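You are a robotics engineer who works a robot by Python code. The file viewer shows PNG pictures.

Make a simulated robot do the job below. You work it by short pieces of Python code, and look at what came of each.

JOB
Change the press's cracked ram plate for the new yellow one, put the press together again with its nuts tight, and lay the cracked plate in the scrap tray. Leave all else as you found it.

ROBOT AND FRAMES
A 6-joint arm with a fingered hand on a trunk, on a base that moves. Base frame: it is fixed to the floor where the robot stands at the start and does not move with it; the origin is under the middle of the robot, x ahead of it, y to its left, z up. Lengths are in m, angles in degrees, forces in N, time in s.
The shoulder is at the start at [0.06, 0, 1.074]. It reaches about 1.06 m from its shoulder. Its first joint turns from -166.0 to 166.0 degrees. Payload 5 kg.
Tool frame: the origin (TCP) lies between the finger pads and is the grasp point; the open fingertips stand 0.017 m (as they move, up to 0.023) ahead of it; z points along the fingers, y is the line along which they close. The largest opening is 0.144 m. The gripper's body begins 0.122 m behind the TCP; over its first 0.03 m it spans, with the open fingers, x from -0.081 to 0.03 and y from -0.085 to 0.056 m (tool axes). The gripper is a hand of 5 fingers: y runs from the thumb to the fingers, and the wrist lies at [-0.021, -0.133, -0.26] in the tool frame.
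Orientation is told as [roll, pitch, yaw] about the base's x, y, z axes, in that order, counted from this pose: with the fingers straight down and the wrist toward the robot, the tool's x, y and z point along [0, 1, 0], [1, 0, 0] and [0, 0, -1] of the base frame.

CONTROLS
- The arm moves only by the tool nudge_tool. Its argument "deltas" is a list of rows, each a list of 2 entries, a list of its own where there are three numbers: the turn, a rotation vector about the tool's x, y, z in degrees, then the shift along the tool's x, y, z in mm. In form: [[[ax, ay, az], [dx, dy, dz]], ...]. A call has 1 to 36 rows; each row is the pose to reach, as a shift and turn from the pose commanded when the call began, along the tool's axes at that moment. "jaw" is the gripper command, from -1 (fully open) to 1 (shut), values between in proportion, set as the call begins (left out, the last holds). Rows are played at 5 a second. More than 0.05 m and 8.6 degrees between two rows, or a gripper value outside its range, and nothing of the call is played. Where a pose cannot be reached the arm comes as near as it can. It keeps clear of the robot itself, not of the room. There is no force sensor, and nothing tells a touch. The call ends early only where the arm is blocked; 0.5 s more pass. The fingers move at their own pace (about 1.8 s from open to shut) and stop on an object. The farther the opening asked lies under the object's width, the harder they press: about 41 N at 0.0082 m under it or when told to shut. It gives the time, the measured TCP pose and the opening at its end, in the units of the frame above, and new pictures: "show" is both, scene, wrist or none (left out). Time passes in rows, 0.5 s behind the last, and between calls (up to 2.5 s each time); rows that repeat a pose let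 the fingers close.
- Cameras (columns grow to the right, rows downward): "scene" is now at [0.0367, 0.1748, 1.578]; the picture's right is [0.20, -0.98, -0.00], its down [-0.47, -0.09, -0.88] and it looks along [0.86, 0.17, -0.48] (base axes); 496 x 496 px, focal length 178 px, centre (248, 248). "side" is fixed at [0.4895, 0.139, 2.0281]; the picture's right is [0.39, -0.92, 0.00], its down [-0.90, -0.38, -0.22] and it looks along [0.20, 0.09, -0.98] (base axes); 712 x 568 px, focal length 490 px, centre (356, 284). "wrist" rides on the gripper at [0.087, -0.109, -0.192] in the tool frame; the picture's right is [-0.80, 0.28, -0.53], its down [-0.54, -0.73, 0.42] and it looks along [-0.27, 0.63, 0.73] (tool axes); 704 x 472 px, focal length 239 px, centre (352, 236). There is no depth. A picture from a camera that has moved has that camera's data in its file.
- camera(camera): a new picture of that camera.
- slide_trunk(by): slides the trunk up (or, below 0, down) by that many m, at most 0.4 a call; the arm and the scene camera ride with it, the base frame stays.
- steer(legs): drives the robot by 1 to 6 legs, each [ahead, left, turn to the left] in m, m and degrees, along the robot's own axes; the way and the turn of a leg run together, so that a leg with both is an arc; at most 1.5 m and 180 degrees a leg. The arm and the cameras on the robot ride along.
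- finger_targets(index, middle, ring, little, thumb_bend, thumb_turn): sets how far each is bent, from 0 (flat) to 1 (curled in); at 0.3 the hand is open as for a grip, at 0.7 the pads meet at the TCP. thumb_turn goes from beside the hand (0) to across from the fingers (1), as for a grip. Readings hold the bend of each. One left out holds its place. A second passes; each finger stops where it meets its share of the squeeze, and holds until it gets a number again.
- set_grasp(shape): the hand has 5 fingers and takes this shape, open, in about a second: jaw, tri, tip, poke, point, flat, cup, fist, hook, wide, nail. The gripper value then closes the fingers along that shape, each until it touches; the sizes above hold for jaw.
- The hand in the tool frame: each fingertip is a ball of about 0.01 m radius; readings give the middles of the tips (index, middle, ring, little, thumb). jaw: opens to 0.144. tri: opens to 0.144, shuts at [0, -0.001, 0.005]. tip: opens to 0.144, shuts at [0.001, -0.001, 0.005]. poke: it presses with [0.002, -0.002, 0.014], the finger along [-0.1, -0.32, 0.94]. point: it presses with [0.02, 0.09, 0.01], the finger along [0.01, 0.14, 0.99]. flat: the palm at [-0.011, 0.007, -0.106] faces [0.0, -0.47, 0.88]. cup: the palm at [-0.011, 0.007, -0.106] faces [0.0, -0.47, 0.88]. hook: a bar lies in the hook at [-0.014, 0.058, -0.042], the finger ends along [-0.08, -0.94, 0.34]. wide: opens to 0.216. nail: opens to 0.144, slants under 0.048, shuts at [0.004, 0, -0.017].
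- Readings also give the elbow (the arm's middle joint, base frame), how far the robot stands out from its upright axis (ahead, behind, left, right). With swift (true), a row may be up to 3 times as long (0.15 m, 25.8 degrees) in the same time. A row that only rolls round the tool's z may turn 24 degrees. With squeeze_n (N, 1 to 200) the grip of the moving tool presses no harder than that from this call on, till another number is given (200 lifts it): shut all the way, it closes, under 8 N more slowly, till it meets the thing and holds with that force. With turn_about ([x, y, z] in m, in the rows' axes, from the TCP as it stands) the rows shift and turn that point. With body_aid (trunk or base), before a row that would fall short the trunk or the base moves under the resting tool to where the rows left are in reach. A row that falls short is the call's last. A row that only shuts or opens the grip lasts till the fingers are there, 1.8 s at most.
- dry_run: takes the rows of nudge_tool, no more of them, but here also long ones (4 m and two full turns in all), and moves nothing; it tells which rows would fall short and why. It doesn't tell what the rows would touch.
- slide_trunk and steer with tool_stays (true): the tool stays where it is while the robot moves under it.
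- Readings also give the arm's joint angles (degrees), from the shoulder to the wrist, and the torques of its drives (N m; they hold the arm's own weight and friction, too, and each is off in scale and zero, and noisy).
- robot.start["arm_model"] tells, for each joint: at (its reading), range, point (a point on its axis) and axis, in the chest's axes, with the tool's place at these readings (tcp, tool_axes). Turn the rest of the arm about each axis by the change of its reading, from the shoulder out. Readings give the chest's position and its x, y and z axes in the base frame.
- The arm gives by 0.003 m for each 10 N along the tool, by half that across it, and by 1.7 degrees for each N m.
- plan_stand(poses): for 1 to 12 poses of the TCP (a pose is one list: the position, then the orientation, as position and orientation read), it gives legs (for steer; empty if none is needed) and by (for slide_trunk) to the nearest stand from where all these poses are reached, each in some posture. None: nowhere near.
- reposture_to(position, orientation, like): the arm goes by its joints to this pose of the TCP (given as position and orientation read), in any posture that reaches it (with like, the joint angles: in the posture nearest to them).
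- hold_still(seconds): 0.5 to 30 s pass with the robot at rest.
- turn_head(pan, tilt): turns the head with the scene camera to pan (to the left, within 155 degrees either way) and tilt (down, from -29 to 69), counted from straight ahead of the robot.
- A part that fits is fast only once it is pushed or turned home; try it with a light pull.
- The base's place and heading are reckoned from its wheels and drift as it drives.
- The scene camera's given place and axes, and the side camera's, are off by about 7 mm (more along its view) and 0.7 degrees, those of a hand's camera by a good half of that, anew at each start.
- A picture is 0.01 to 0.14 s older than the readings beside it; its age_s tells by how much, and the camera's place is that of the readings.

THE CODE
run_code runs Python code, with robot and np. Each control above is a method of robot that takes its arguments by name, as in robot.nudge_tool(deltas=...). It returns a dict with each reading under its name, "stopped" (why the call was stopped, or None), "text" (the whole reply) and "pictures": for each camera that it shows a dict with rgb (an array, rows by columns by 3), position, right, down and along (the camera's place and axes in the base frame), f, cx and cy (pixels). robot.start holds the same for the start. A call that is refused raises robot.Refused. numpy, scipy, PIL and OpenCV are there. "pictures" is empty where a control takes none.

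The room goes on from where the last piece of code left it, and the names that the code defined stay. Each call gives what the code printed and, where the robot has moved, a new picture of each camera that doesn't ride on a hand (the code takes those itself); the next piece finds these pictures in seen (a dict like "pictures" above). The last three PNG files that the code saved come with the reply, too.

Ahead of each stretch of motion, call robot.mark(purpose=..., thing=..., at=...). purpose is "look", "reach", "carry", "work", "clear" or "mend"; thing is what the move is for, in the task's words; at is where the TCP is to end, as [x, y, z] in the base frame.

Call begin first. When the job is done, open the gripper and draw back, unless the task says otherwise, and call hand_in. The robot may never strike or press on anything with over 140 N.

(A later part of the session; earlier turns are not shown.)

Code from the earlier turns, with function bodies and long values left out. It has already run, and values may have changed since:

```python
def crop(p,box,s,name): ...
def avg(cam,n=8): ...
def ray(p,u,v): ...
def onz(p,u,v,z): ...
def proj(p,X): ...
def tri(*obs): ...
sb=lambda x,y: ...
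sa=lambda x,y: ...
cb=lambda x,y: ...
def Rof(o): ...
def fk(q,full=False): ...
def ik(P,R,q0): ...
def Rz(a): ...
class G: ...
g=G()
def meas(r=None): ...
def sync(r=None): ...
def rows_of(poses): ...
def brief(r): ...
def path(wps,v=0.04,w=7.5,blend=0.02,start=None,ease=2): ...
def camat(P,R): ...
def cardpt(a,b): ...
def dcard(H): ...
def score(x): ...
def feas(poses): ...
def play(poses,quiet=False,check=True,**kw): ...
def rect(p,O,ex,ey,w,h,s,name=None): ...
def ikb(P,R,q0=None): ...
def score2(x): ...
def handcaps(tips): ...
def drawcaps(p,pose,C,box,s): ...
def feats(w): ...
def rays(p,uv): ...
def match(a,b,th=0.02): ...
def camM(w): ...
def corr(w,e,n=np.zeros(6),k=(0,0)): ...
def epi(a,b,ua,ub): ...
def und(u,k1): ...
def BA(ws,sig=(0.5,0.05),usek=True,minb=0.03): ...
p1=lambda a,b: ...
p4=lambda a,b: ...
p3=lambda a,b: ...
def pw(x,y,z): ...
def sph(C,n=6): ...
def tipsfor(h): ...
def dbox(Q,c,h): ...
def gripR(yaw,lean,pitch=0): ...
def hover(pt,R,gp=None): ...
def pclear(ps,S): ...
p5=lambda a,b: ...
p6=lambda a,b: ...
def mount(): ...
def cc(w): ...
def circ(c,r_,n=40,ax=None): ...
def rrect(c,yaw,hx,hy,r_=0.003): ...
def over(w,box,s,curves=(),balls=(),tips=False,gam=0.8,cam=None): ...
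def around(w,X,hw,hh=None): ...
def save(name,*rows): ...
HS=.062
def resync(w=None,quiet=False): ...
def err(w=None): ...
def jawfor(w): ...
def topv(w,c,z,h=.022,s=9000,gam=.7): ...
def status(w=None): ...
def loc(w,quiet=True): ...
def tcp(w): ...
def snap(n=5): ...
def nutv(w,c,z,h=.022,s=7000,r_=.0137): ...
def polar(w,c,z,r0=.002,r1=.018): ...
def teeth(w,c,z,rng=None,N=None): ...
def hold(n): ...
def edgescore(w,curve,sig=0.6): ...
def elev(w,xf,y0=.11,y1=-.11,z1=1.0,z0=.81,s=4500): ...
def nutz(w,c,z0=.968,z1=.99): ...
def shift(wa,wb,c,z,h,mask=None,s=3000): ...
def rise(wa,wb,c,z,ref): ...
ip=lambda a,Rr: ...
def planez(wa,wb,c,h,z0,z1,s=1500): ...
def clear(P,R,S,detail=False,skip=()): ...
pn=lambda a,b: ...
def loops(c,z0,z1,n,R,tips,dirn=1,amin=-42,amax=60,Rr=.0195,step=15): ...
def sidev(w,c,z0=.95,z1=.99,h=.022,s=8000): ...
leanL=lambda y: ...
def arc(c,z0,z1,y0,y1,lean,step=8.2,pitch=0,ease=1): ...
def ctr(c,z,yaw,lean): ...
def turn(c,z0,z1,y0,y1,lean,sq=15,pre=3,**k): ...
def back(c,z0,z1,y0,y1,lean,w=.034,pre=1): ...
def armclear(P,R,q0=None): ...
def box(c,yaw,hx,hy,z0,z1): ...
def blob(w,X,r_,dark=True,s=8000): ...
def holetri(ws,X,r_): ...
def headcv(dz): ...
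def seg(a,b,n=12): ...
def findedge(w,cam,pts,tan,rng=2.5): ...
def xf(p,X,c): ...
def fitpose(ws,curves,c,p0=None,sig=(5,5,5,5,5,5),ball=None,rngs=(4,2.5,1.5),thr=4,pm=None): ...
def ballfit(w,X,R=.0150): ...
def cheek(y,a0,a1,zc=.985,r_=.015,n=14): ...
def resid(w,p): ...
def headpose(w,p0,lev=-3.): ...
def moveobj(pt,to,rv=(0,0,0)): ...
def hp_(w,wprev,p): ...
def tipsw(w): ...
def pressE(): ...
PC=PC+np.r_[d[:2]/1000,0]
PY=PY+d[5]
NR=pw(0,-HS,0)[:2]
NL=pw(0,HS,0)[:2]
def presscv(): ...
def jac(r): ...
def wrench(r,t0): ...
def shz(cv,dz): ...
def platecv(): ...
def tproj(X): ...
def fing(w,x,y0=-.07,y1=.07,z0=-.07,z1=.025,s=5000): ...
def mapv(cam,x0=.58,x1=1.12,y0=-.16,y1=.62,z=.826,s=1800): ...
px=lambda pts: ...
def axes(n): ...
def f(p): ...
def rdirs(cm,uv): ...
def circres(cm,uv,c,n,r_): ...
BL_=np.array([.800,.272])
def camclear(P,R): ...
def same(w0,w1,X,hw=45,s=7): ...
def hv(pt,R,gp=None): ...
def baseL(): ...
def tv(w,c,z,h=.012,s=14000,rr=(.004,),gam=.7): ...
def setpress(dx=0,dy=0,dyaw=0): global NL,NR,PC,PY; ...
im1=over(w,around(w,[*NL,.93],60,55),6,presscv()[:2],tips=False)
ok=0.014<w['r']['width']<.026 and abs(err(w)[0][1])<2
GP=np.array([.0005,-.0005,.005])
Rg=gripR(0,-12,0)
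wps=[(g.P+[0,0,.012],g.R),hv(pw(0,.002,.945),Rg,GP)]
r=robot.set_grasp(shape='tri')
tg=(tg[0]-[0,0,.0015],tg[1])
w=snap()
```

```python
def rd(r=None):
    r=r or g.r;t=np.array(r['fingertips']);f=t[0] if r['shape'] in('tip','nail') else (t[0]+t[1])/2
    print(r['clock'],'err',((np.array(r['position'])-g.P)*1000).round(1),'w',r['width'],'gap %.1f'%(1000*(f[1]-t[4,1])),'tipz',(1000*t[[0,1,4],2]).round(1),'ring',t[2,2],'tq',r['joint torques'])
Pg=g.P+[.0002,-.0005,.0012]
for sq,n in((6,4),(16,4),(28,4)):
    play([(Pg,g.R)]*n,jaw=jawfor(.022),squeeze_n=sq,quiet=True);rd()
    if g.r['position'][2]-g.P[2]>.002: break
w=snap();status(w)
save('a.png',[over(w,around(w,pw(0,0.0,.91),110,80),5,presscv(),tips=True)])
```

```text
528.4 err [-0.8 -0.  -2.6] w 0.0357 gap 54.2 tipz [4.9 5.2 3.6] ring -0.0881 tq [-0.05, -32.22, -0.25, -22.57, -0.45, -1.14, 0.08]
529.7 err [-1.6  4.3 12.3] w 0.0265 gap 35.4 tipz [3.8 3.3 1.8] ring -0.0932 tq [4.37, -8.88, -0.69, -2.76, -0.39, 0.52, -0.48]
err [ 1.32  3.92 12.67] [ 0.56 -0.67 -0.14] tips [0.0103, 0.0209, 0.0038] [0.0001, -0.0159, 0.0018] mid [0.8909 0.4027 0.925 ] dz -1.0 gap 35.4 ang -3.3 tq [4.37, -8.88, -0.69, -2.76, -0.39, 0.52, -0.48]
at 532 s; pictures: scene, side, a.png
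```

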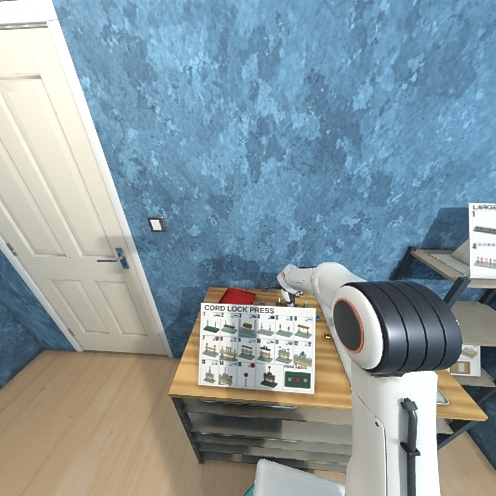

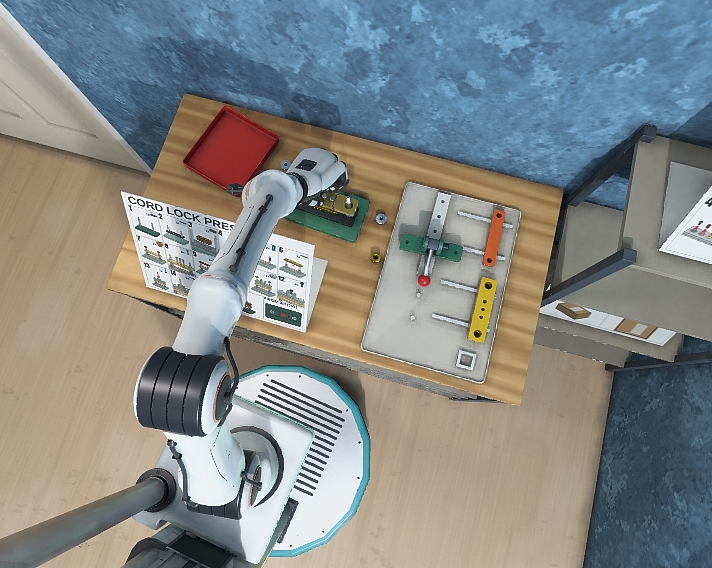

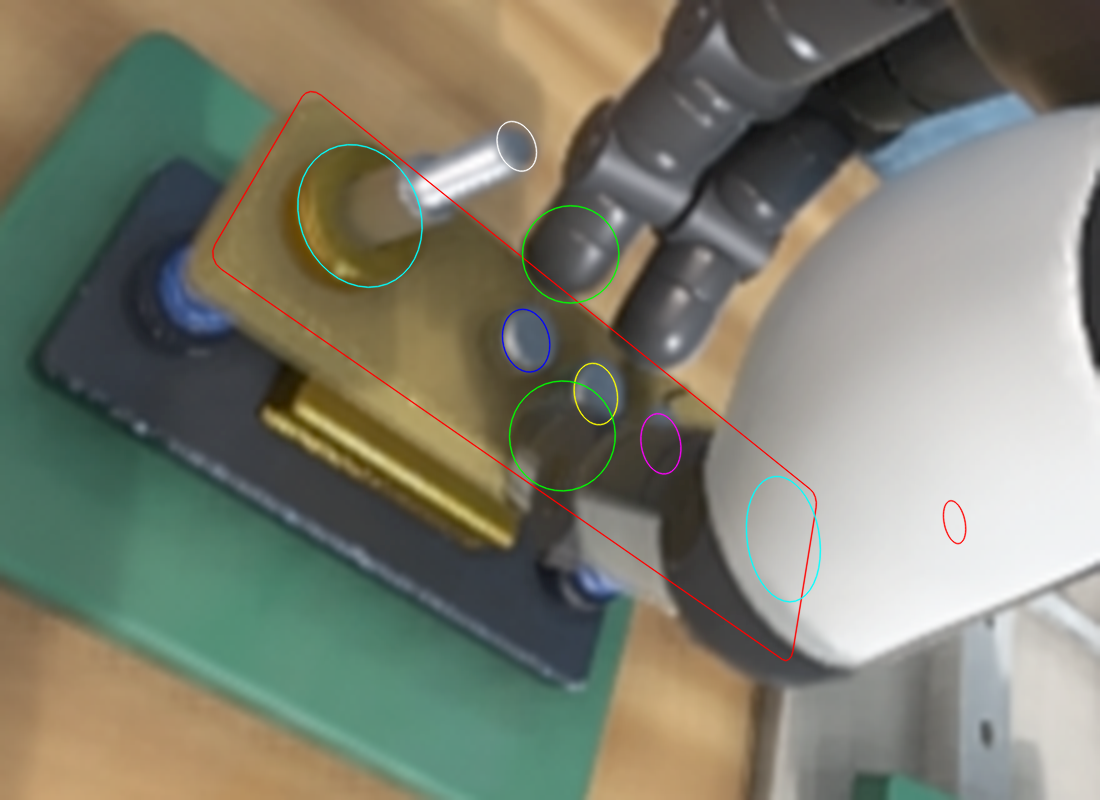

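```python
robot.mark(purpose='mend',thing='cracked ram plate',at=[0.8866,0.400,0.917])
P0=g.P.copy()
play(path([(P0+[0,0,.021],g.R)],v=.012,ease=0),quiet=True);rd()
Rg=gripR(0,-7,0)
play([(g.P,g.R)]*3,jaw=jawfor(.045),squeeze_n=8,quiet=True);rd()
w=snap();status(w)
im0=over(w,around(w,pw(0,0.0,.91),130,80),5,presscv(),tips=False)
save('a.png',im0)
C=avg('side');crop(C,(290,160,390,260),10,'c.png')
```

```text
533.2 err [-2.6 -0.7 -2.1] w 0.0201 gap 39.4 tipz [6.  5.1 3.6] ring -0.0825 tq [0.29, -32.92, -0.39, -23.45, -0.46, -1.21, 0.0]
534.3 err [-2.8 -0.3 -2.2] w 0.0427 gap 64.8 tipz [6.2 5.8 4. ] ring -0.0792 tq [1.11, -33.18, -0.63, -23.84, -0.57, -1.54, 0.14]
err [-2.17 -0.41 -2.64] [0.03 0.17 0.03] tips [0.0127, 0.0319, 0.0062] [0.0003, -0.0333, 0.004] mid [0.8847 0.3988 0.9282] dz -2.2 gap 64.8 ang -0.2 tq [1.11, -33.18, -0.63, -23.84, -0.57, -1.54, 0.14]
at 534 s; pictures: scene, side, a.png, c.png
```

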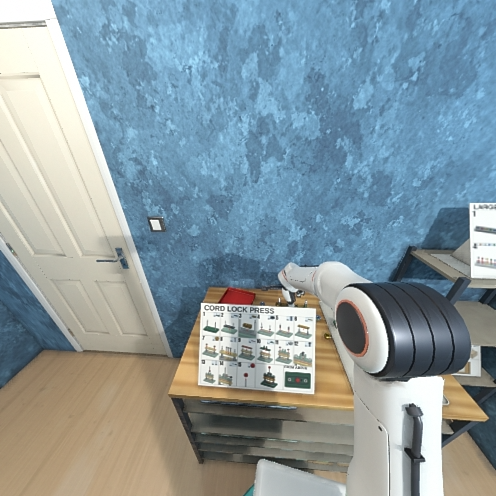

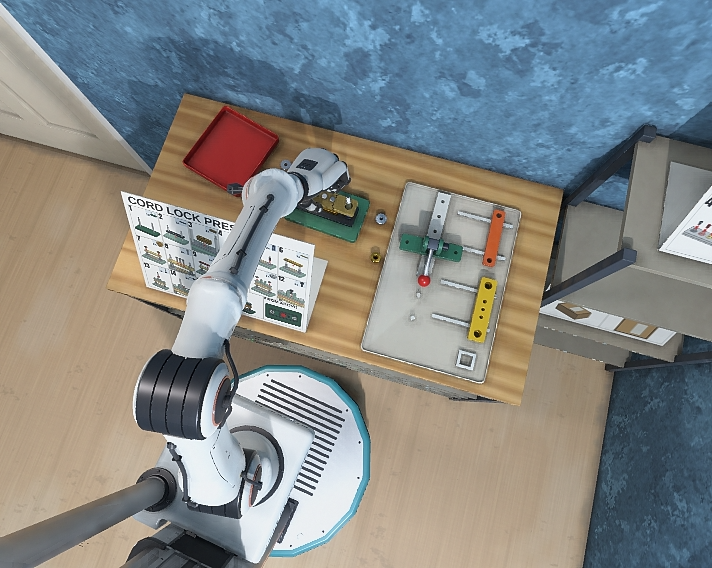

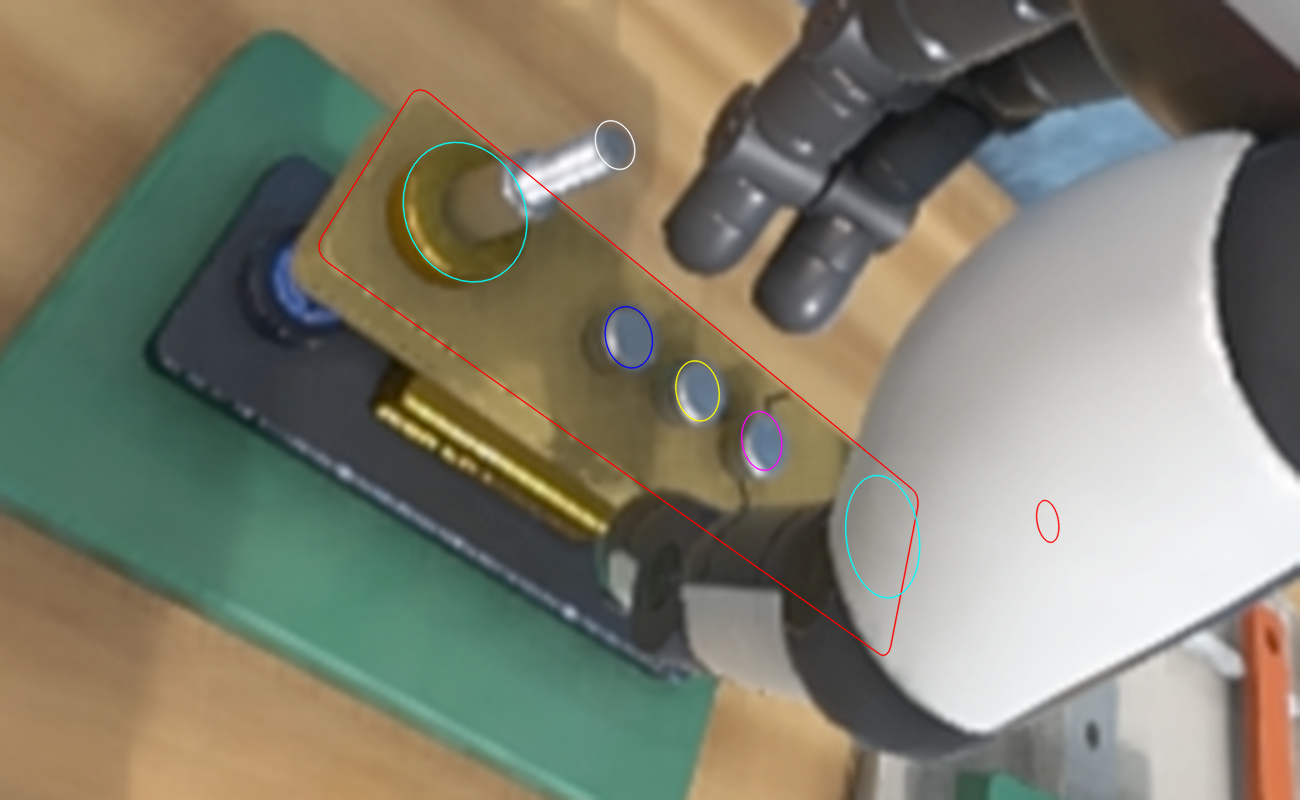

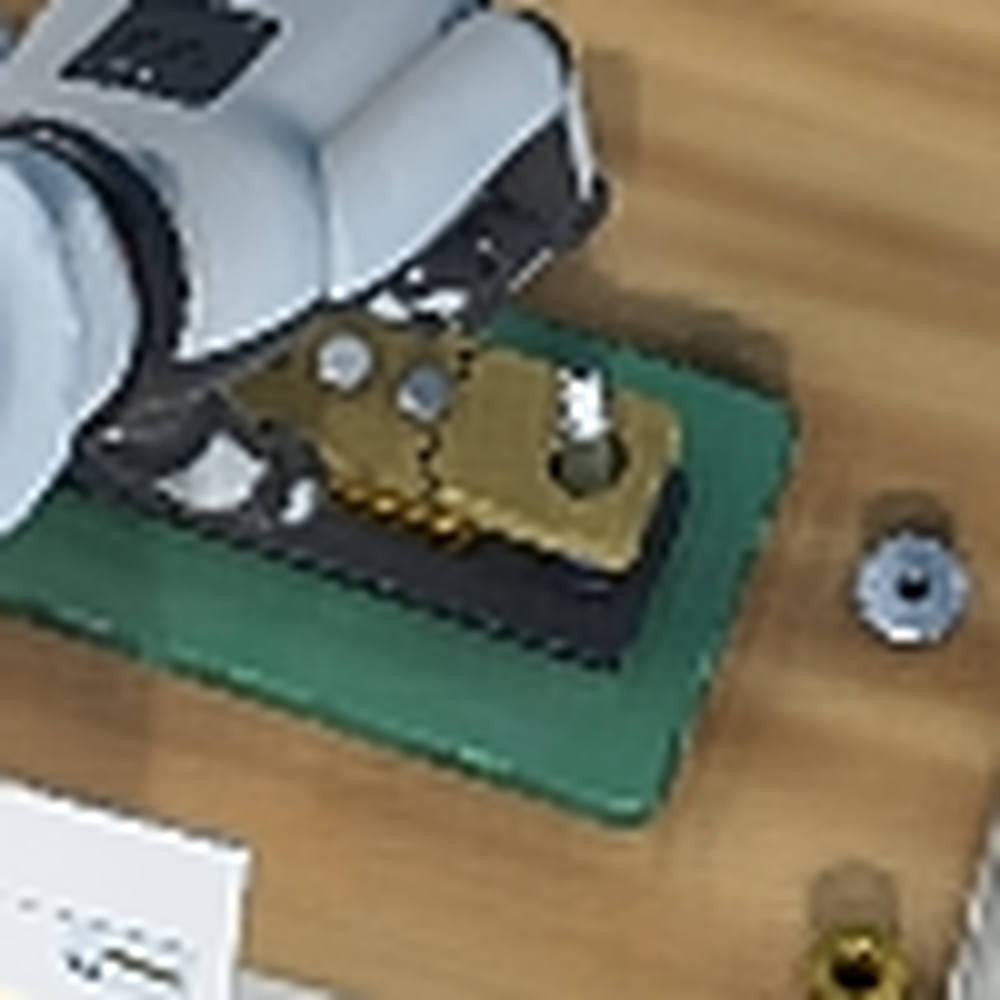

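```python
robot.mark(purpose='reach',thing='cracked ram plate',at=[0.8866,0.400,0.916])
tg=hv(pw(0,.002,.9095),Rg,GP);tg=(tg[0]+[.0003,-.0005,0],tg[1])
play(path([tg],v=.008,ease=2),quiet=True);rd()
w=snap();status(w);Wt0=w
def film(n=8):
    out=[]
    for i in range(n):
        p=robot.camera(camera='wrist')['pictures']['wrist'];out.append(p)
    print('film z',[round(float(p['position'][2])*1000,1) for p in out]);return out
def platez(w):
    E_=[seg(pw(.0198,.035,.916),pw(.0198,.075,.916),14),seg(pw(-.0198,.025,.9025),pw(-.0198,.07,.9025),14)]
    p,sd,md=fitpose([w],E_,pw(0,.05,.91),sig=(.01,.01,5,.01,.01,.01),rngs=(4,2.5,1.5));return round(p[2],2)
print('platez',platez(w))
play([(g.P,g.R)]*6,jaw=jawfor(.024),squeeze_n=9,quiet=True);rd();F=film()
w=snap();status(w);print('platez',platez(w));Wt1=w
save('a.png',[over(w,around(w,pw(0,0.0,.91),110,80),5,presscv(),tips=True)])
```

```text
535.7 err [-2.5 -2.6 -2. ] w 0.0427 gap 64.8 tipz [6.2 5.8 4. ] ring -0.0792 tq [0.82, -32.55, -0.47, -23.41, -0.26, -1.65, 0.06]
err [-1.11 -1.18 -2.73] [-0.1   0.14  0.22] tips [0.0127, 0.0319, 0.0062] [0.0003, -0.0333, 0.004] mid [0.8858 0.398  0.9094] dz -2.2 gap 64.8 ang 0.2 tq [0.82, -32.55, -0.47, -23.41, -0.26, -1.65, 0.06]
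platez -1.16
537.6 err [-2.6 -2.6 -2.2] w 0.0356 gap 56.8 tipz [6.  4.9 3.8] ring -0.0923 tq [0.98, -33.63, -0.22, -22.99, -0.24, -1.55, -0.06]
film z [1095.3, 1095.3, 1095.3, 1095.3, 1095.3, 1095.3, 1095.3, 1095.3]
err [-1.17 -1.06 -2.72] [-0.03  0.14  0.15] tips [0.012, 0.0288, 0.006] [0.0, -0.028, 0.0038] mid [0.8871 0.3978 0.9098] dz -1.8 gap 56.9 ang -0.1 tq [0.98, -33.63, -0.22, -22.99, -0.24, -1.55, -0.06]
platez -0.88
at 538 s; pictures: scene, side, a.png
```

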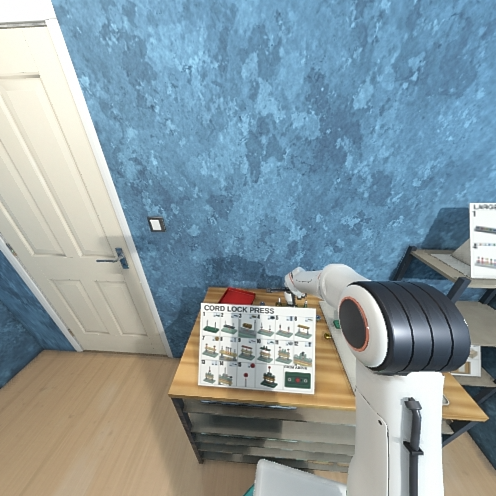

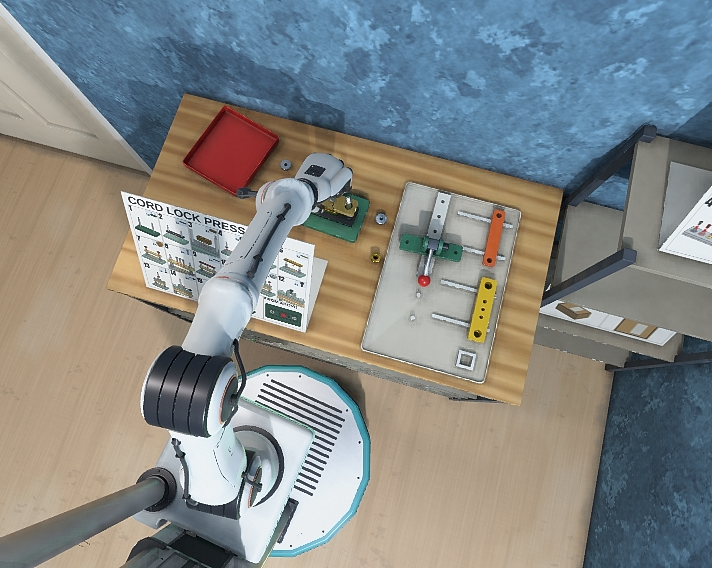

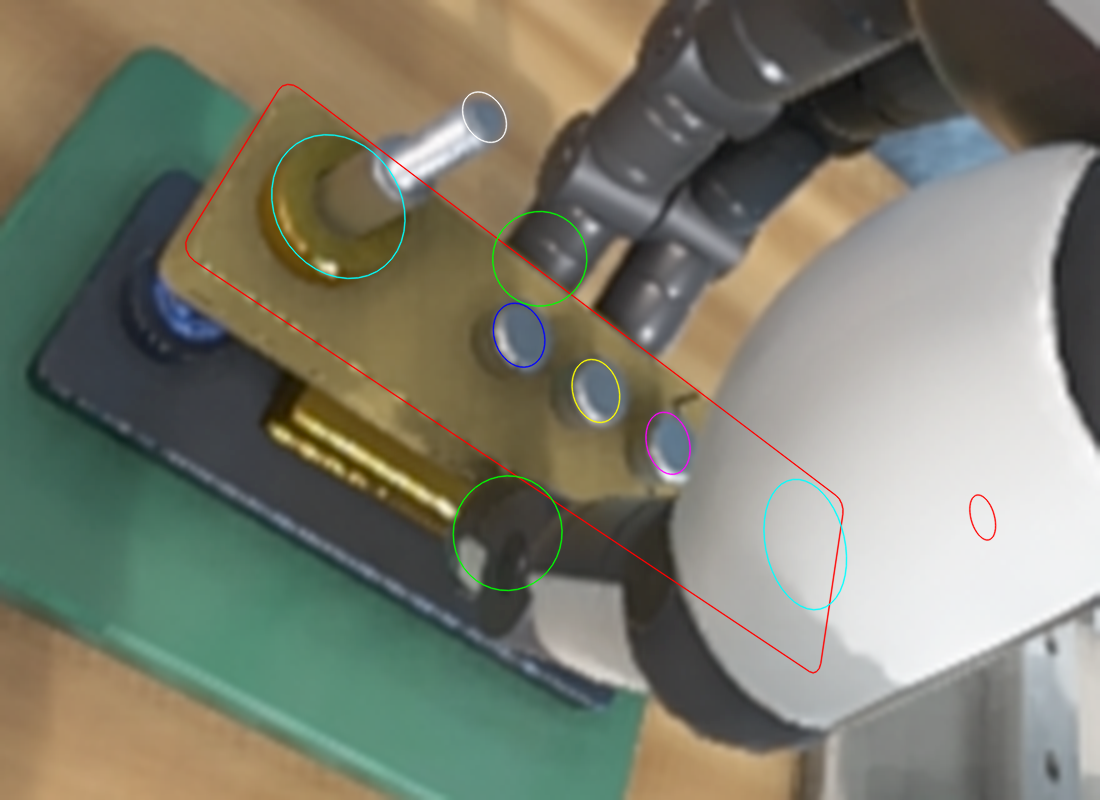

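```python
robot.mark(purpose='carry',thing='cracked ram plate',at=[0.787,0.018,0.845])
for k in range(2):
    play([(g.P+[0,0,.002],g.R)],quiet=True);rd();F=film(6)
    w=snap();print('tips z',tipsw(w).mean(0)[2].round(4),'platez',platez(w))
    if tipsw(w).mean(0)[2]>.9125 and platez(w)<0: break
save('a.png',[over(w,around(w,pw(0,0.0,.91),110,80),5,presscv(),tips=True)])
```

```text
538.3 err [-1.1  0.   7.7] w 0.0334 gap 43.6 tipz [4.8 4.2 1.5] ring -0.0925 tq [1.19, -19.6, -0.65, -11.26, -0.16, -0.3, -0.09]
film z [1106.9, 1106.1, 1106.7, 1108.1, 1107.1, 1107.4]
tips z 0.9253 platez -0.64
at 542 s; pictures: scene, side, a.png
```

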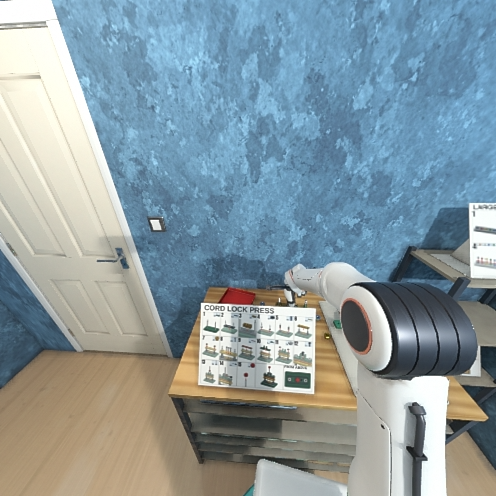

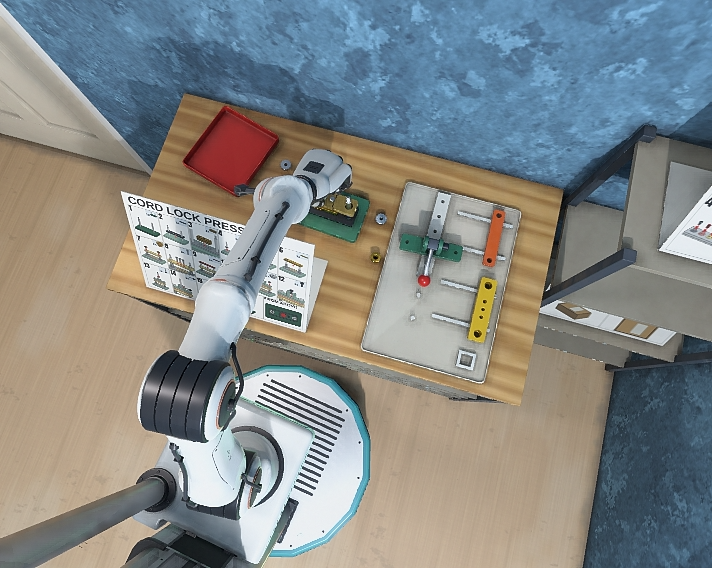

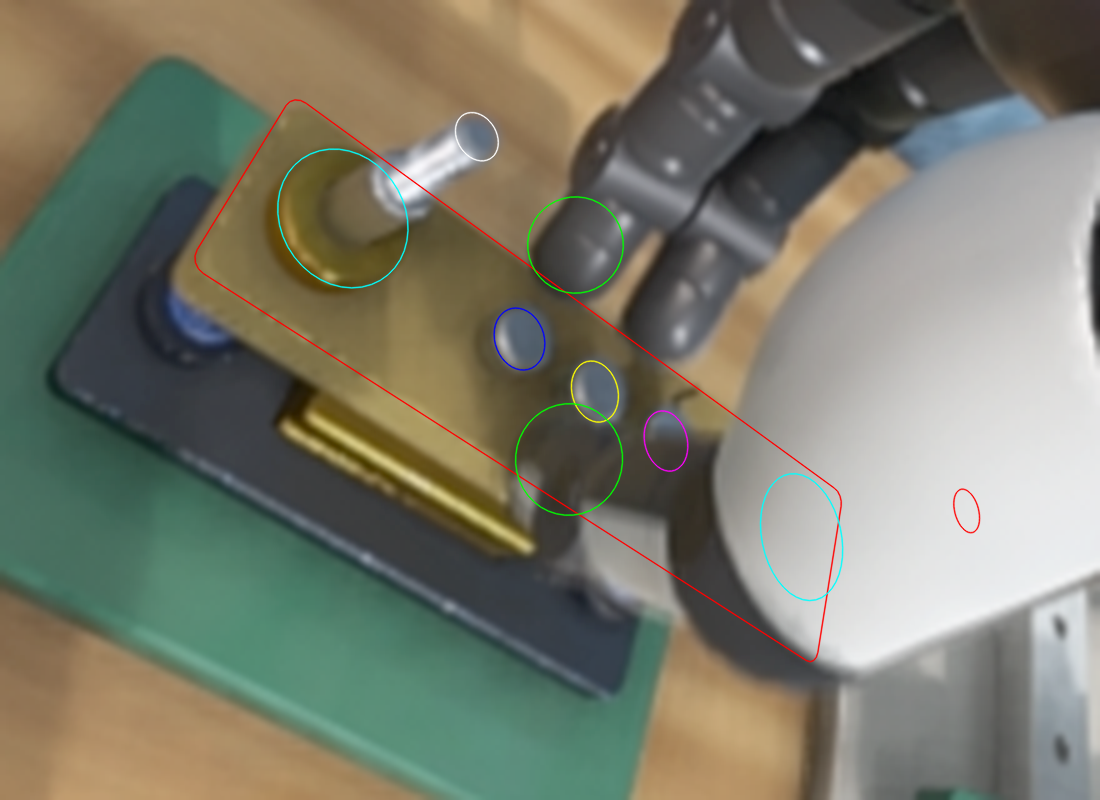

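```python
for P_,R_,r in g.log:
    if 335<r['clock']<393:
        t=np.array(r['fingertips']);print(r['clock'],P_.round(4),'err',((np.array(r['position'])-P_)*1000).round(1),r['orientation'],r['width'],'ring',t[2,2],r['joint torques'],r['chest position'][2])
print()
for P_,R_,r in g.log:
    if r['clock']>400:
        print(r['clock'],'err',((np.array(r['position'])-P_)*1000).round(1),r['width'],r['chest position'],r['trunk travel left (down, up)'],r['chest axes'][2][:2])
```

```text
54 0.4612 0.9767] err [-1.4  3.   0.6] [-21.7, 0.0, 22.9] 0.0202 ring -0.0931 [4.87, -32.68, -0.35, -22.8, -1.11, -1.19, -0.39] 1.0741
347.6 [0.8858 0.4611 0.9764] err [-0.1  0.6 -0.9] [-21.3, 0.1, 12.0] 0.0366 ring -0.0822 [0.05, -33.66, -0.66, -24.3, -0.93, -1.14, 0.1] 1.0741
349.5 [0.8855 0.4609 0.9764] err [ 0.2  0.4 -1.2] [-21.3, 0.0, 11.9] 0.0242 ring -0.092 [-0.04, -33.39, -0.03, -23.62, -0.81, -0.93, 0.01] 1.0741
350.5 [0.8855 0.4609 0.9824] err [-0.8  1.5 -1. ] [-21.3, 0.1, 12.0] 0.0242 ring -0.0934 [0.87, -33.36, -0.17, -25.16, -0.8, -1.2, -0.02] 1.0741
353.1 [0.9612 0.5495 0.8502] err [ 0.7 -0.6 -1.5] [-21.3, -0.2, -7.5] 0.0242 ring -0.0934 [1.14, -46.34, -0.51, -22.34, -1.65, -0.73, 0.16] 1.0741
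354.3 [0.9612 0.5495 0.8386] err [ 0.4 -0.5  0.8] [-21.2, -0.3, -7.4] 0.0242 ring -0.0928 [-0.25, -46.15, -0.61, -22.99, -1.61, -0.62, 0.07] 1.0741
360.3 [0.8939 0.3602 1.0312] err [-1.4  0.7  0.1] [39.5, -0.1, 4.4] 0.0422 ring -0.0779 [0.52, -34.01, -0.28, -22.98, 2.09, 0.75, -0.1] 1.0726
362.0 [0.8924 0.3942 0.9882] err [-0.9  1.8 -1.5] [39.5, -0.1, 4.4] 0.0422 ring -0.0779 [1.44, -34.65, -0.72, -22.11, 1.87, 0.85, -0.23] 1.0726
363.4 [0.8913 0.3932 0.9885] err [0.7 1.4 0.4] [39.5, -0.1, 4.4] 0.0229 ring -0.0803 [0.82, -34.87, -0.55, -22.76, 1.92, 0.92, -0.12] 1.0726
364.4 [0.8913 0.3932 0.9965] err [-2.   1.3 -3.4] [39.3, -0.1, 4.3] 0.0211 ring -0.0922 [0.8, -41.02, -0.76, -29.14, 3.47, 2.31, 0.17] 1.0745
365.3 [0.8913 0.3932 1.0015] err [-1.3  0.7  0.3] [39.3, -0.1, 4.3] 0.0211 ring -0.0932 [1.28, -40.84, -0.12, -29.28, 3.41, 1.99, 0.17] 1.0746
370.3 [0.8927 0.1044 0.916 ] err [-0.5  0.9  4.3] [39.6, 0.0, 4.3] 0.0172 ring -0.0937 [0.8, -49.61, -0.45, -27.07, 4.04, 3.08, 0.23] 1.0736
372.4 [0.8945 0.1068 0.9053] err [ 0.8 -0.3  3.3] [42.3, -0.1, 4.5] 0.0169 ring -0.0937 [0.94, -51.98, -0.49, -26.07, 4.2, 3.38, 0.16] 1.0736
376.6 [0.8953 0.1078 0.8963] err [-1.4  1.5  2.5] [42.2, -0.1, 4.5] 0.0169 ring -0.0937 [0.7, -51.41, -0.4, -25.88, 4.2, 3.38, 0.25] 1.0736
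377.7 [0.8953 0.1078 0.8888] err [-0.5 -1.4  4.2] [42.3, -0.2, 4.5] 0.0169 ring -0.0937 [0.07, -47.94, 0.0, -24.32, 3.79, 2.9, 0.14] 1.0736
378.5 [0.8953 0.1078 0.8868] err [ 0.1 -0.1  4.1] [42.3, -0.2, 4.5] 0.0171 ring -0.0937 [0.88, -45.14, -0.28, -21.83, 2.66, 1.85, -0.05] 1.0737
381.5 [0.8989 0.0571 0.942 ] err [ 0.5 -0.2  1.7] [42.3, -0.1, 4.5] 0.0468 ring -0.0795 [0.34, -45.39, -0.33, -22.14, 2.67, 1.31, -0.21] 1.074
386.1 [0.8898 0.4021 1.005 ] err [-1.7  1.3 -0.6] [-0.5, -0.2, 4.2] 0.048 ring -0.0795 [0.95, -32.07, -0.6, -25.01, 0.17, -2.13, -0.04] 1.0729
387.7 [0.8915 0.3971 0.9343] err [ 0.8  0.1 -1.6] [-0.2, 0.0, 4.3] 0.0479 ring -0.0795 [0.69, -34.13, -0.73, -23.61, 0.02, -2.14, 0.09] 1.0729
389.2 [0.8904 0.3977 0.9353] err [ 0.4 -0.9 -1. ] [-0.2, -0.1, 4.3] 0.0238 ring -0.0832 [1.04, -33.86, -0.23, -23.18, 0.15, -2.15, -0.06] 1.0729
390.2 [0.8904 0.3977 0.9443] err [ 0.2 -0.8 -1.4] [-0.2, 0.0, 4.3] 0.0231 ring -0.0933 [1.42, -34.67, -0.09, -25.44, 0.08, -2.23, -0.02] 1.0729
392.6 [0.9252 0.2693 1.005 ] err [-1.6 -0.2  2.1] [0.0, -0.1, -27.4] 0.0228 ring -0.0933 [0.08, -36.23, -0.1, -25.98, -0.92, -1.96, 0.03] 1.0729

403.8 err [0.6 1.2 0.6] 0.0571 [0.1929, 0.3031, 1.0732] [-0.483, 0.107] [0.0012, 0.0006]
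405.3 err [ 1.   0.2 -0.1] 0.0571 [0.1929, 0.303, 1.0732] [-0.483, 0.107] [0.0012, 0.0006]
406.7 err [2.  0.1 3.4] 0.0329 [0.1927, 0.303, 1.0733] [-0.483, 0.107] [0.001, 0.0006]
407.6 err [11.3  1.7  6.5] 0.0059 [0.1921, 0.3042, 1.0727] [-0.483, 0.107] [0.0019, 0.001]
414.9 err [-3.4 -0.7 -2.3] 0.0 [0.1919, 0.3028, 1.073] [-0.483, 0.107] [0.0012, 0.0006]
416.6 err [-4.1 -1.5 -1. ] 0.0151 [0.192, 0.3027, 1.073] [-0.483, 0.107] [0.0012, 0.0006]
425.0 err [-0.  -2.4  2.2] 0.056 [0.1919, 0.3028, 1.0731] [-0.483, 0.107] [0.001, 0.0006]
426.9 err [-0.7  0.1 22.1] 0.0278 [0.1886, 0.3025, 1.074] [-0.483, 0.107] [-0.0021, 0.0002]
433.7 err [ 2.  -2.8 22.4] 0.0227 [0.1916, 0.304, 1.0747] [-0.483, 0.107] [0.0011, 0.0006]
437.6 err [-1.4  0.3  1.2] 0.0549 [0.1916, 0.3041, 1.0747] [-0.483, 0.107] [0.0012, 0.0006]
439.5 err [-0.3 -0.   9.6] 0.0388 [0.1905, 0.304, 1.073] [-0.483, 0.107] [0.0004, 0.0005]
443.0 err [-2.2 -0.5 -1.1] 0.0342 [0.1918, 0.3027, 1.0734] [-0.483, 0.107] [0.0014, 0.0006]
444.5 err [-0.8 -0.6  1.4] 0.0342 [0.1914, 0.3028, 1.0735] [-0.483, 0.107] [0.001, 0.0007]
445.4 err [-1.  -0.3  1.4] 0.0312 [0.1915, 0.3027, 1.0734] [-0.483, 0.107] [0.0011, 0.0007]
446.8 err [-0.5  0.2  2.6] 0.0272 [0.1916, 0.3028, 1.0733] [-0.483, 0.107] [0.0011, 0.0007]
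451.6 err [-1.4  0.7 -0.1] 0.0501 [0.1917, 0.3028, 1.0734] [-0.483, 0.107] [0.0012, 0.0008]
453.1 err [ 6.7  3.2 23.5] 0.0102 [0.1917, 0.3025, 1.0732] [-0.484, 0.106] [0.0011, 0.0005]
457.1 err [-0.2  0.5 -2.9] 0.0495 [0.1915, 0.3023, 1.0736] [-0.484, 0.106] [0.0011, 0.0003]
464.1 err [ 0.3 -1.2 -3.2] 0.039 [0.1916, 0.3023, 1.0736] [-0.484, 0.106] [0.0012, 0.0003]
465.6 err [-1.1 -1.4 -2. ] 0.0297 [0.1917, 0.3024, 1.0736] [-0.484, 0.106] [0.0013, 0.0004]
466.7 err [-0.  -1.6 -0.5] 0.0303 [0.1914, 0.3023, 1.0737] [-0.484, 0.106] [0.001, 0.0003]
468.2 err [ 0.1 -2.5  0.9] 0.02 [0.1916, 0.3023, 1.0736] [-0.484, 0.106] [0.0011, 0.0003]
471.4 err [ 0.5 -2.4 -3. ] 0.0176 [0.1919, 0.3022, 1.0735] [-0.484, 0.106] [0.0014, 0.0002]
472.7 err [-0.9 -1.1 -2.2] 0.0175 [0.1919, 0.3024, 1.0736] [-0.484, 0.106] [0.0014, 0.0004]
474.0 err [-0.9 -2.7 -0.6] 0.0165 [0.1915, 0.3024, 1.0736] [-0.484, 0.106] [0.0011, 0.0004]
477.1 err [-0.6 -0.8 -2.7] 0.0174 [0.1922, 0.3025, 1.0739] [-0.484, 0.106] [0.0013, -0.0001]
478.6 err [-1.  -2.5 -2.7] 0.0169 [0.1923, 0.3024, 1.0738] [-0.484, 0.106] [0.0013, -0.0001]
479.1 err [-1.7 -0.7 -1.5] 0.0169 [0.1922, 0.3025, 1.0739] [-0.484, 0.106] [0.0013, -0.0001]
482.1 err [-3.  -2.  -2.4] 0.0318 [0.1922, 0.3025, 1.0738] [-0.484, 0.106] [0.0012, -0.0001]
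485.8 err [-1.4 -0.6 -2. ] 0.0318 [0.1914, 0.3042, 1.0746] [-0.484, 0.106] [0.0012, 0.0007]
486.7 err [-1.  -0.4 -1.2] 0.0323 [0.1913, 0.3041, 1.0746] [-0.484, 0.106] [0.0011, 0.0007]
488.2 err [-0.9 -0.2 -1.3] 0.0214 [0.1914, 0.3042, 1.0746] [-0.484, 0.106] [0.0011, 0.0007]
490.1 err [-1.3 -0.9 -1.6] 0.0154 [0.1914, 0.3042, 1.0746] [-0.484, 0.106] [0.0012, 0.0007]
493.0 err [-1.8 -0.9  0.6] 0.0276 [0.1912, 0.3041, 1.0746] [-0.484, 0.106] [0.001, 0.0007]
495.4 err [-1.  -0.5  1.2] 0.0203 [0.1912, 0.3042, 1.0746] [-0.484, 0.106] [0.001, 0.0007]
497.8 err [-1.2 -2.  -3.5] 0.0125 [0.1917, 0.3042, 1.0745] [-0.484, 0.106] [0.0014, 0.0007]
499.8 err [-1.5 -2.  -3.2] 0.0307 [0.1914, 0.3042, 1.0746] [-0.484, 0.106] [0.0012, 0.0007]
500.9 err [-1.9 -0.4 -0.3] 0.0303 [0.1912, 0.304, 1.0746] [-0.484, 0.106] [0.0009, 0.0006]
503.4 err [-1.7  4.9  2.7] 0.0179 [0.1912, 0.3056, 1.0736] [-0.484, 0.106] [0.0008, 0.002]
505.9 err [-2.   5.  -3.9] 0.0088 [0.1914, 0.3062, 1.0729] [-0.484, 0.106] [0.0014, 0.0021]
508.8 err [-2.6  0.2 -3.3] 0.0369 [0.1905, 0.3029, 1.0732] [-0.484, 0.106] [0.0012, 0.0008]
512.4 err [-2.7  0.3 -3.4] 0.0284 [0.1905, 0.3029, 1.0733] [-0.484, 0.106] [0.0012, 0.0008]
513.9 err [-0.7 -1.1 -1.6] 0.0285 [0.1904, 0.3027, 1.0733] [-0.484, 0.106] [0.0011, 0.0006]
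519.2 err [-1.9 -3.7  6.3] 0.0168 [0.1898, 0.3026, 1.0741] [-0.484, 0.106] [0.0002, 0.0001]
521.3 err [ 0.2 -1.7 -0.7] 0.0598 [0.1916, 0.3028, 1.0734] [-0.484, 0.106] [0.0012, 0.0008]
527.2 err [-0.7 -0.1 -3.3] 0.0446 [0.1916, 0.3028, 1.0734] [-0.484, 0.106] [0.0012, 0.0008]
528.4 err [-0.8 -0.  -2.6] 0.0357 [0.1916, 0.3028, 1.0734] [-0.484, 0.106] [0.0012, 0.0007]
529.7 err [-1.6  4.3 12.3] 0.0265 [0.1902, 0.3038, 1.0746] [-0.484, 0.106] [-0.0009, 0.0009]
533.2 err [-2.6 -0.7 -2.1] 0.0201 [0.1918, 0.3047, 1.0726] [-0.484, 0.106] [0.0012, 0.0007]
534.3 err [-2.8 -0.3 -2.2] 0.0427 [0.1917, 0.3048, 1.0729] [-0.484, 0.106] [0.0012, 0.0008]
535.7 err [-2.5 -2.6 -2. ] 0.0427 [0.1918, 0.3047, 1.0729] [-0.484, 0.106] [0.0012, 0.0007]
537.6 err [-2.6 -2.6 -2.2] 0.0356 [0.1918, 0.3047, 1.0729] [-0.484, 0.106] [0.0013, 0.0007]
538.3 err [-1.1  0.   7.7] 0.0334 [0.1907, 0.3035, 1.0735] [-0.484, 0.106] [0.0001, 0.0006]
at 542 s; pictures: none, as the robot has not moved
```

```python
robot.mark(purpose='reach',thing='left bush',at=[NL[0],NL[1],0.907])
Rb2=gripR(-.5,8,0)
P1=g.P+[0,0,.016]
wps=[(P1+[0,.005,.01],g.R),hv([NL[0],NL[1]-.002,.965],Rb2)]
ps=path([(P1,g.R)],v=.012,ease=0)
play(ps,quiet=True)
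ps=path([(g.P+[0,.01,.03],g.R),hv([NL[0],NL[1],.985],Rb2)],v=.025,w=6,blend=.01,ease=1)
print(np.array([p[0]+p[1]@GP for p in ps]).round(3))
play(ps,jaw=jawfor(.07),squeeze_n=7.5,quiet=True);rd()
r=robot.set_grasp(shape='nail');g.r=r
play([(g.P,g.R)]*4+path([hv([NL[0],NL[1],.935],Rb2)],v=.008,ease=1),jaw=jawfor(.029),squeeze_n=7.5,quiet=True);rd()
w=snap();status(w);print(NL)
save('a.png',[over(w,around(w,[*NL,.93],80,65),8,presscv(),tips=True)])
```

```text
[[0.887 0.403 0.941]
 [0.887 0.413 0.96 ]
 [0.886 0.432 0.962]
 [0.885 0.451 0.964]
 [0.885 0.46  0.965]]
545.6 err [-0.3 -1.2 -1.2] w 0.0686 gap 92.0 tipz [5.9 5.7 4.5] ring -0.0782 tq [0.26, -32.69, -0.41, -23.44, 0.21, -2.15, -0.04]
551.7 err [-1.5  0.4 -2.5] w 0.0292 gap 51.0 tipz [-16.2 -67.6 -18.6] ring -0.0794 tq [0.09, -34.15, -0.32, -23.0, 0.24, -2.18, -0.01]
err [-0.89  0.02 -2.33] [-0.15  0.17  0.09] tips [0.0027, 0.0253, -0.0162] [0.0036, -0.0257, -0.0186] mid [0.8842 0.46   0.9355] dz -2.7 gap 51.1 ang -1.0 tq [0.09, -34.15, -0.32, -23.0, 0.24, -2.18, -0.01]
[0.8829 0.4591]
at 552 s; pictures: scene, side, a.png
```

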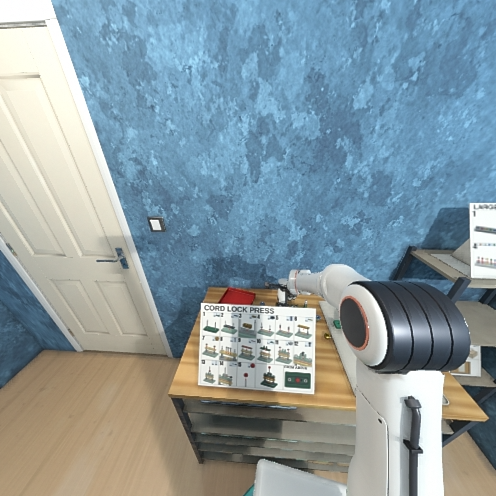

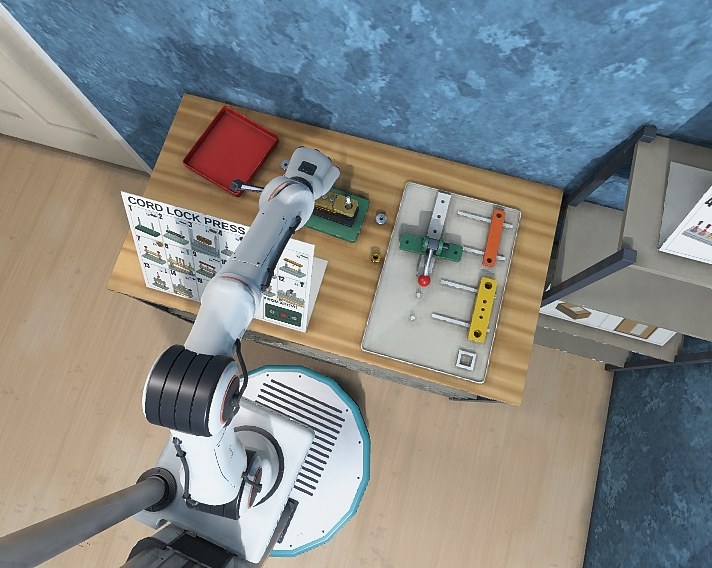

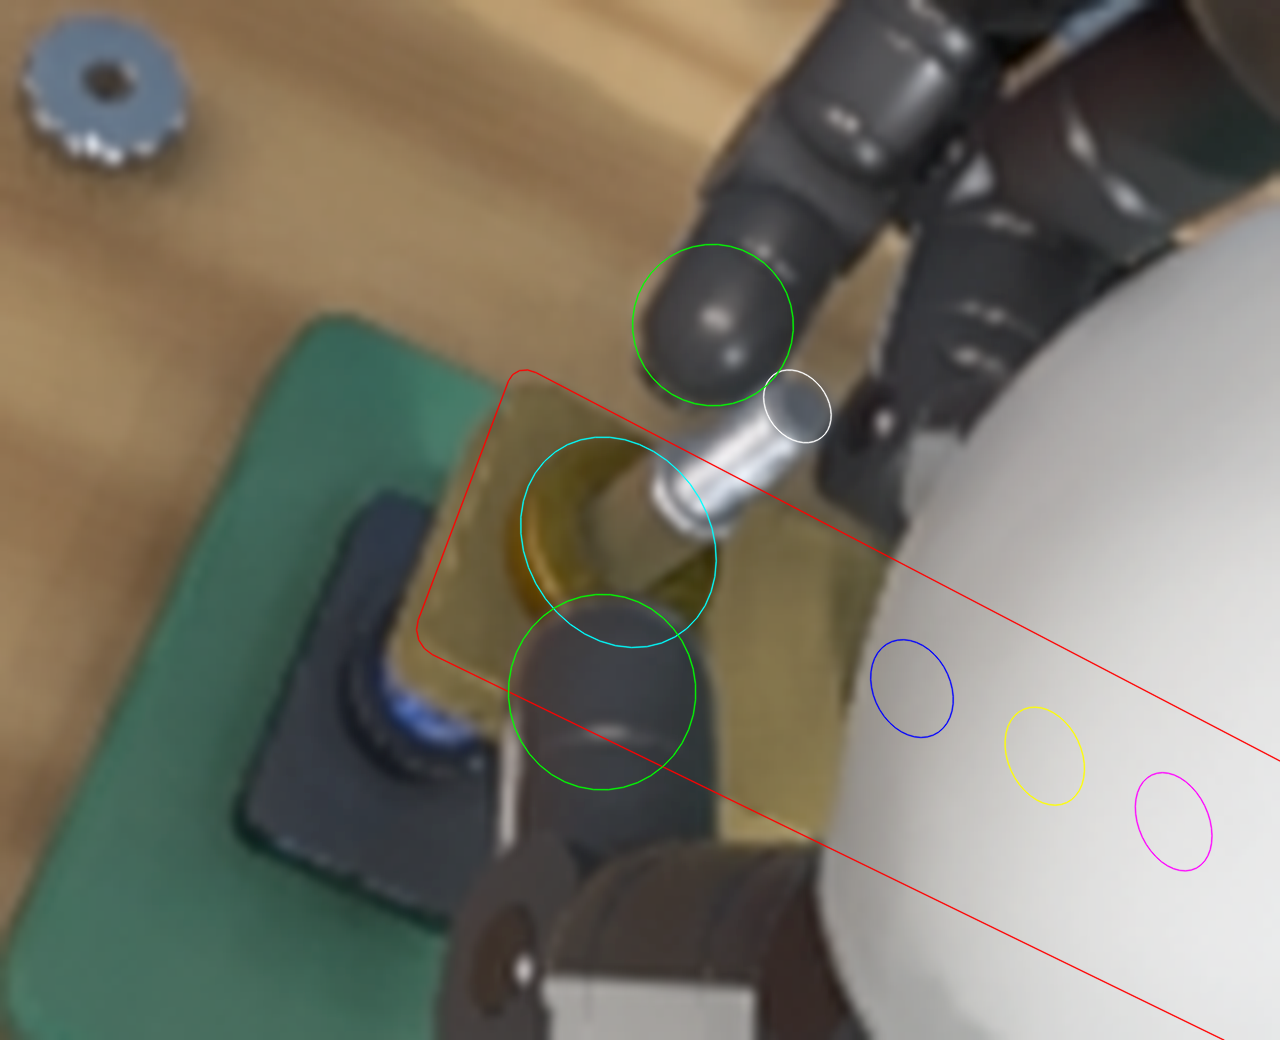

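```python
play(path([(g.P+[-.0009,-.0012,-.013],g.R)],v=.005,ease=1),quiet=True);rd()
w=snap();status(w)
play([(g.P,g.R)]*8,jaw=1,squeeze_n=7.5,quiet=True);rd();F=film(4)
w=snap();status(w)
ims=[over(w,around(w,[*NL,.93],40,40),6,presscv()[:2],tips=False)]
robot.mark(purpose='work',thing='left bush',at=[NL[0],NL[1],0.92])
for k in range(5):
    play(path([(g.P+[0,0,.002],g.R)],v=.001,ease=0),quiet=True);rd()
    w=snap();print('   tips',tipsw(w).mean(0).round(4))
    ims.append(over(w,around(w,[*NL,.93],40,40),6,presscv()[:2],tips=False))
    if g.r['width']<.0145: break
save('a.png',ims[:3],ims[3:] or ims[:1])
```

```text
552.8 err [-0.7 -0.3  2.3] w 0.0299 gap 51.1 tipz [-16.1 -67.6 -18.6] ring -0.0777 tq [0.63, -28.37, -0.19, -18.34, 0.11, -1.33, -0.19]
err [0.46 0.14 0.49] [-0.15 -0.06  0.08] tips [0.0023, 0.0254, -0.0161] [0.0036, -0.0257, -0.0186] mid [0.8846 0.4587 0.9252] dz -2.6 gap 51.2 ang -1.5 tq [0.63, -28.37, -0.19, -18.34, 0.11, -1.33, -0.19]
554.9 err [-2.3  0.1 -0.9] w 0.0242 gap 40.7 tipz [-17.3 -79.5 -19.3] ring -0.09 tq [0.39, -29.19, -0.74, -19.26, 0.08, -1.54, -0.12]
film z [1109.3, 1109.3, 1109.3, 1109.3]
err [-0.3   0.2  -0.48] [-0.17  0.11  0.04] tips [0.004, 0.021, -0.0173] [0.0031, -0.0197, -0.0193] mid [0.8847 0.4593 0.9253] dz -1.9 gap 40.8 ang 1.2 tq [0.39, -29.19, -0.74, -19.26, 0.08, -1.54, -0.12]
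555.6 err [-2.4  0.1 -2.6] w 0.0222 gap 40.7 tipz [-17.3 -82.7 -19.3] ring -0.0931 tq [0.36, -32.37, 0.58, -22.05, 0.11, -1.81, -0.05]
   tips [0.8846 0.4592 0.9254]
556.5 err [-1.  -1.2 -2.8] w 0.0203 gap 40.1 tipz [-15.3 -79.5 -18.4] ring -0.0895 tq [0.44, -33.39, 0.22, -23.62, 0.21, -2.0, -0.04]
   tips [0.8842 0.4593 0.9249]
557.3 err [-1.3 -0.7 -2.1] w 0.0196 gap 40.1 tipz [-15.3 -77.2 -18.4] ring -0.0876 tq [1.03, -31.42, -0.89, -22.45, 0.06, -1.77, -0.12]
   tips [0.8835 0.4596 0.9279]
558.3 err [-2.  -1.4 -3.5] w 0.0192 gap 40.1 tipz [-15.3 -77.2 -18.4] ring -0.0876 tq [1.1, -33.59, -1.25, -23.49, 0.22, -2.13, -0.06]
   tips [0.8834 0.4591 0.9287]
559.1 err [-2.5 -1.9 -3.4] w 0.0192 gap 39.6 tipz [-15.3 -77.2 -18.2] ring -0.0876 tq [0.13, -33.17, -0.14, -23.24, 0.16, -1.81, -0.07]
   tips [0.8833 0.459  0.9308]
at 559 s; pictures: scene, side, a.png
```

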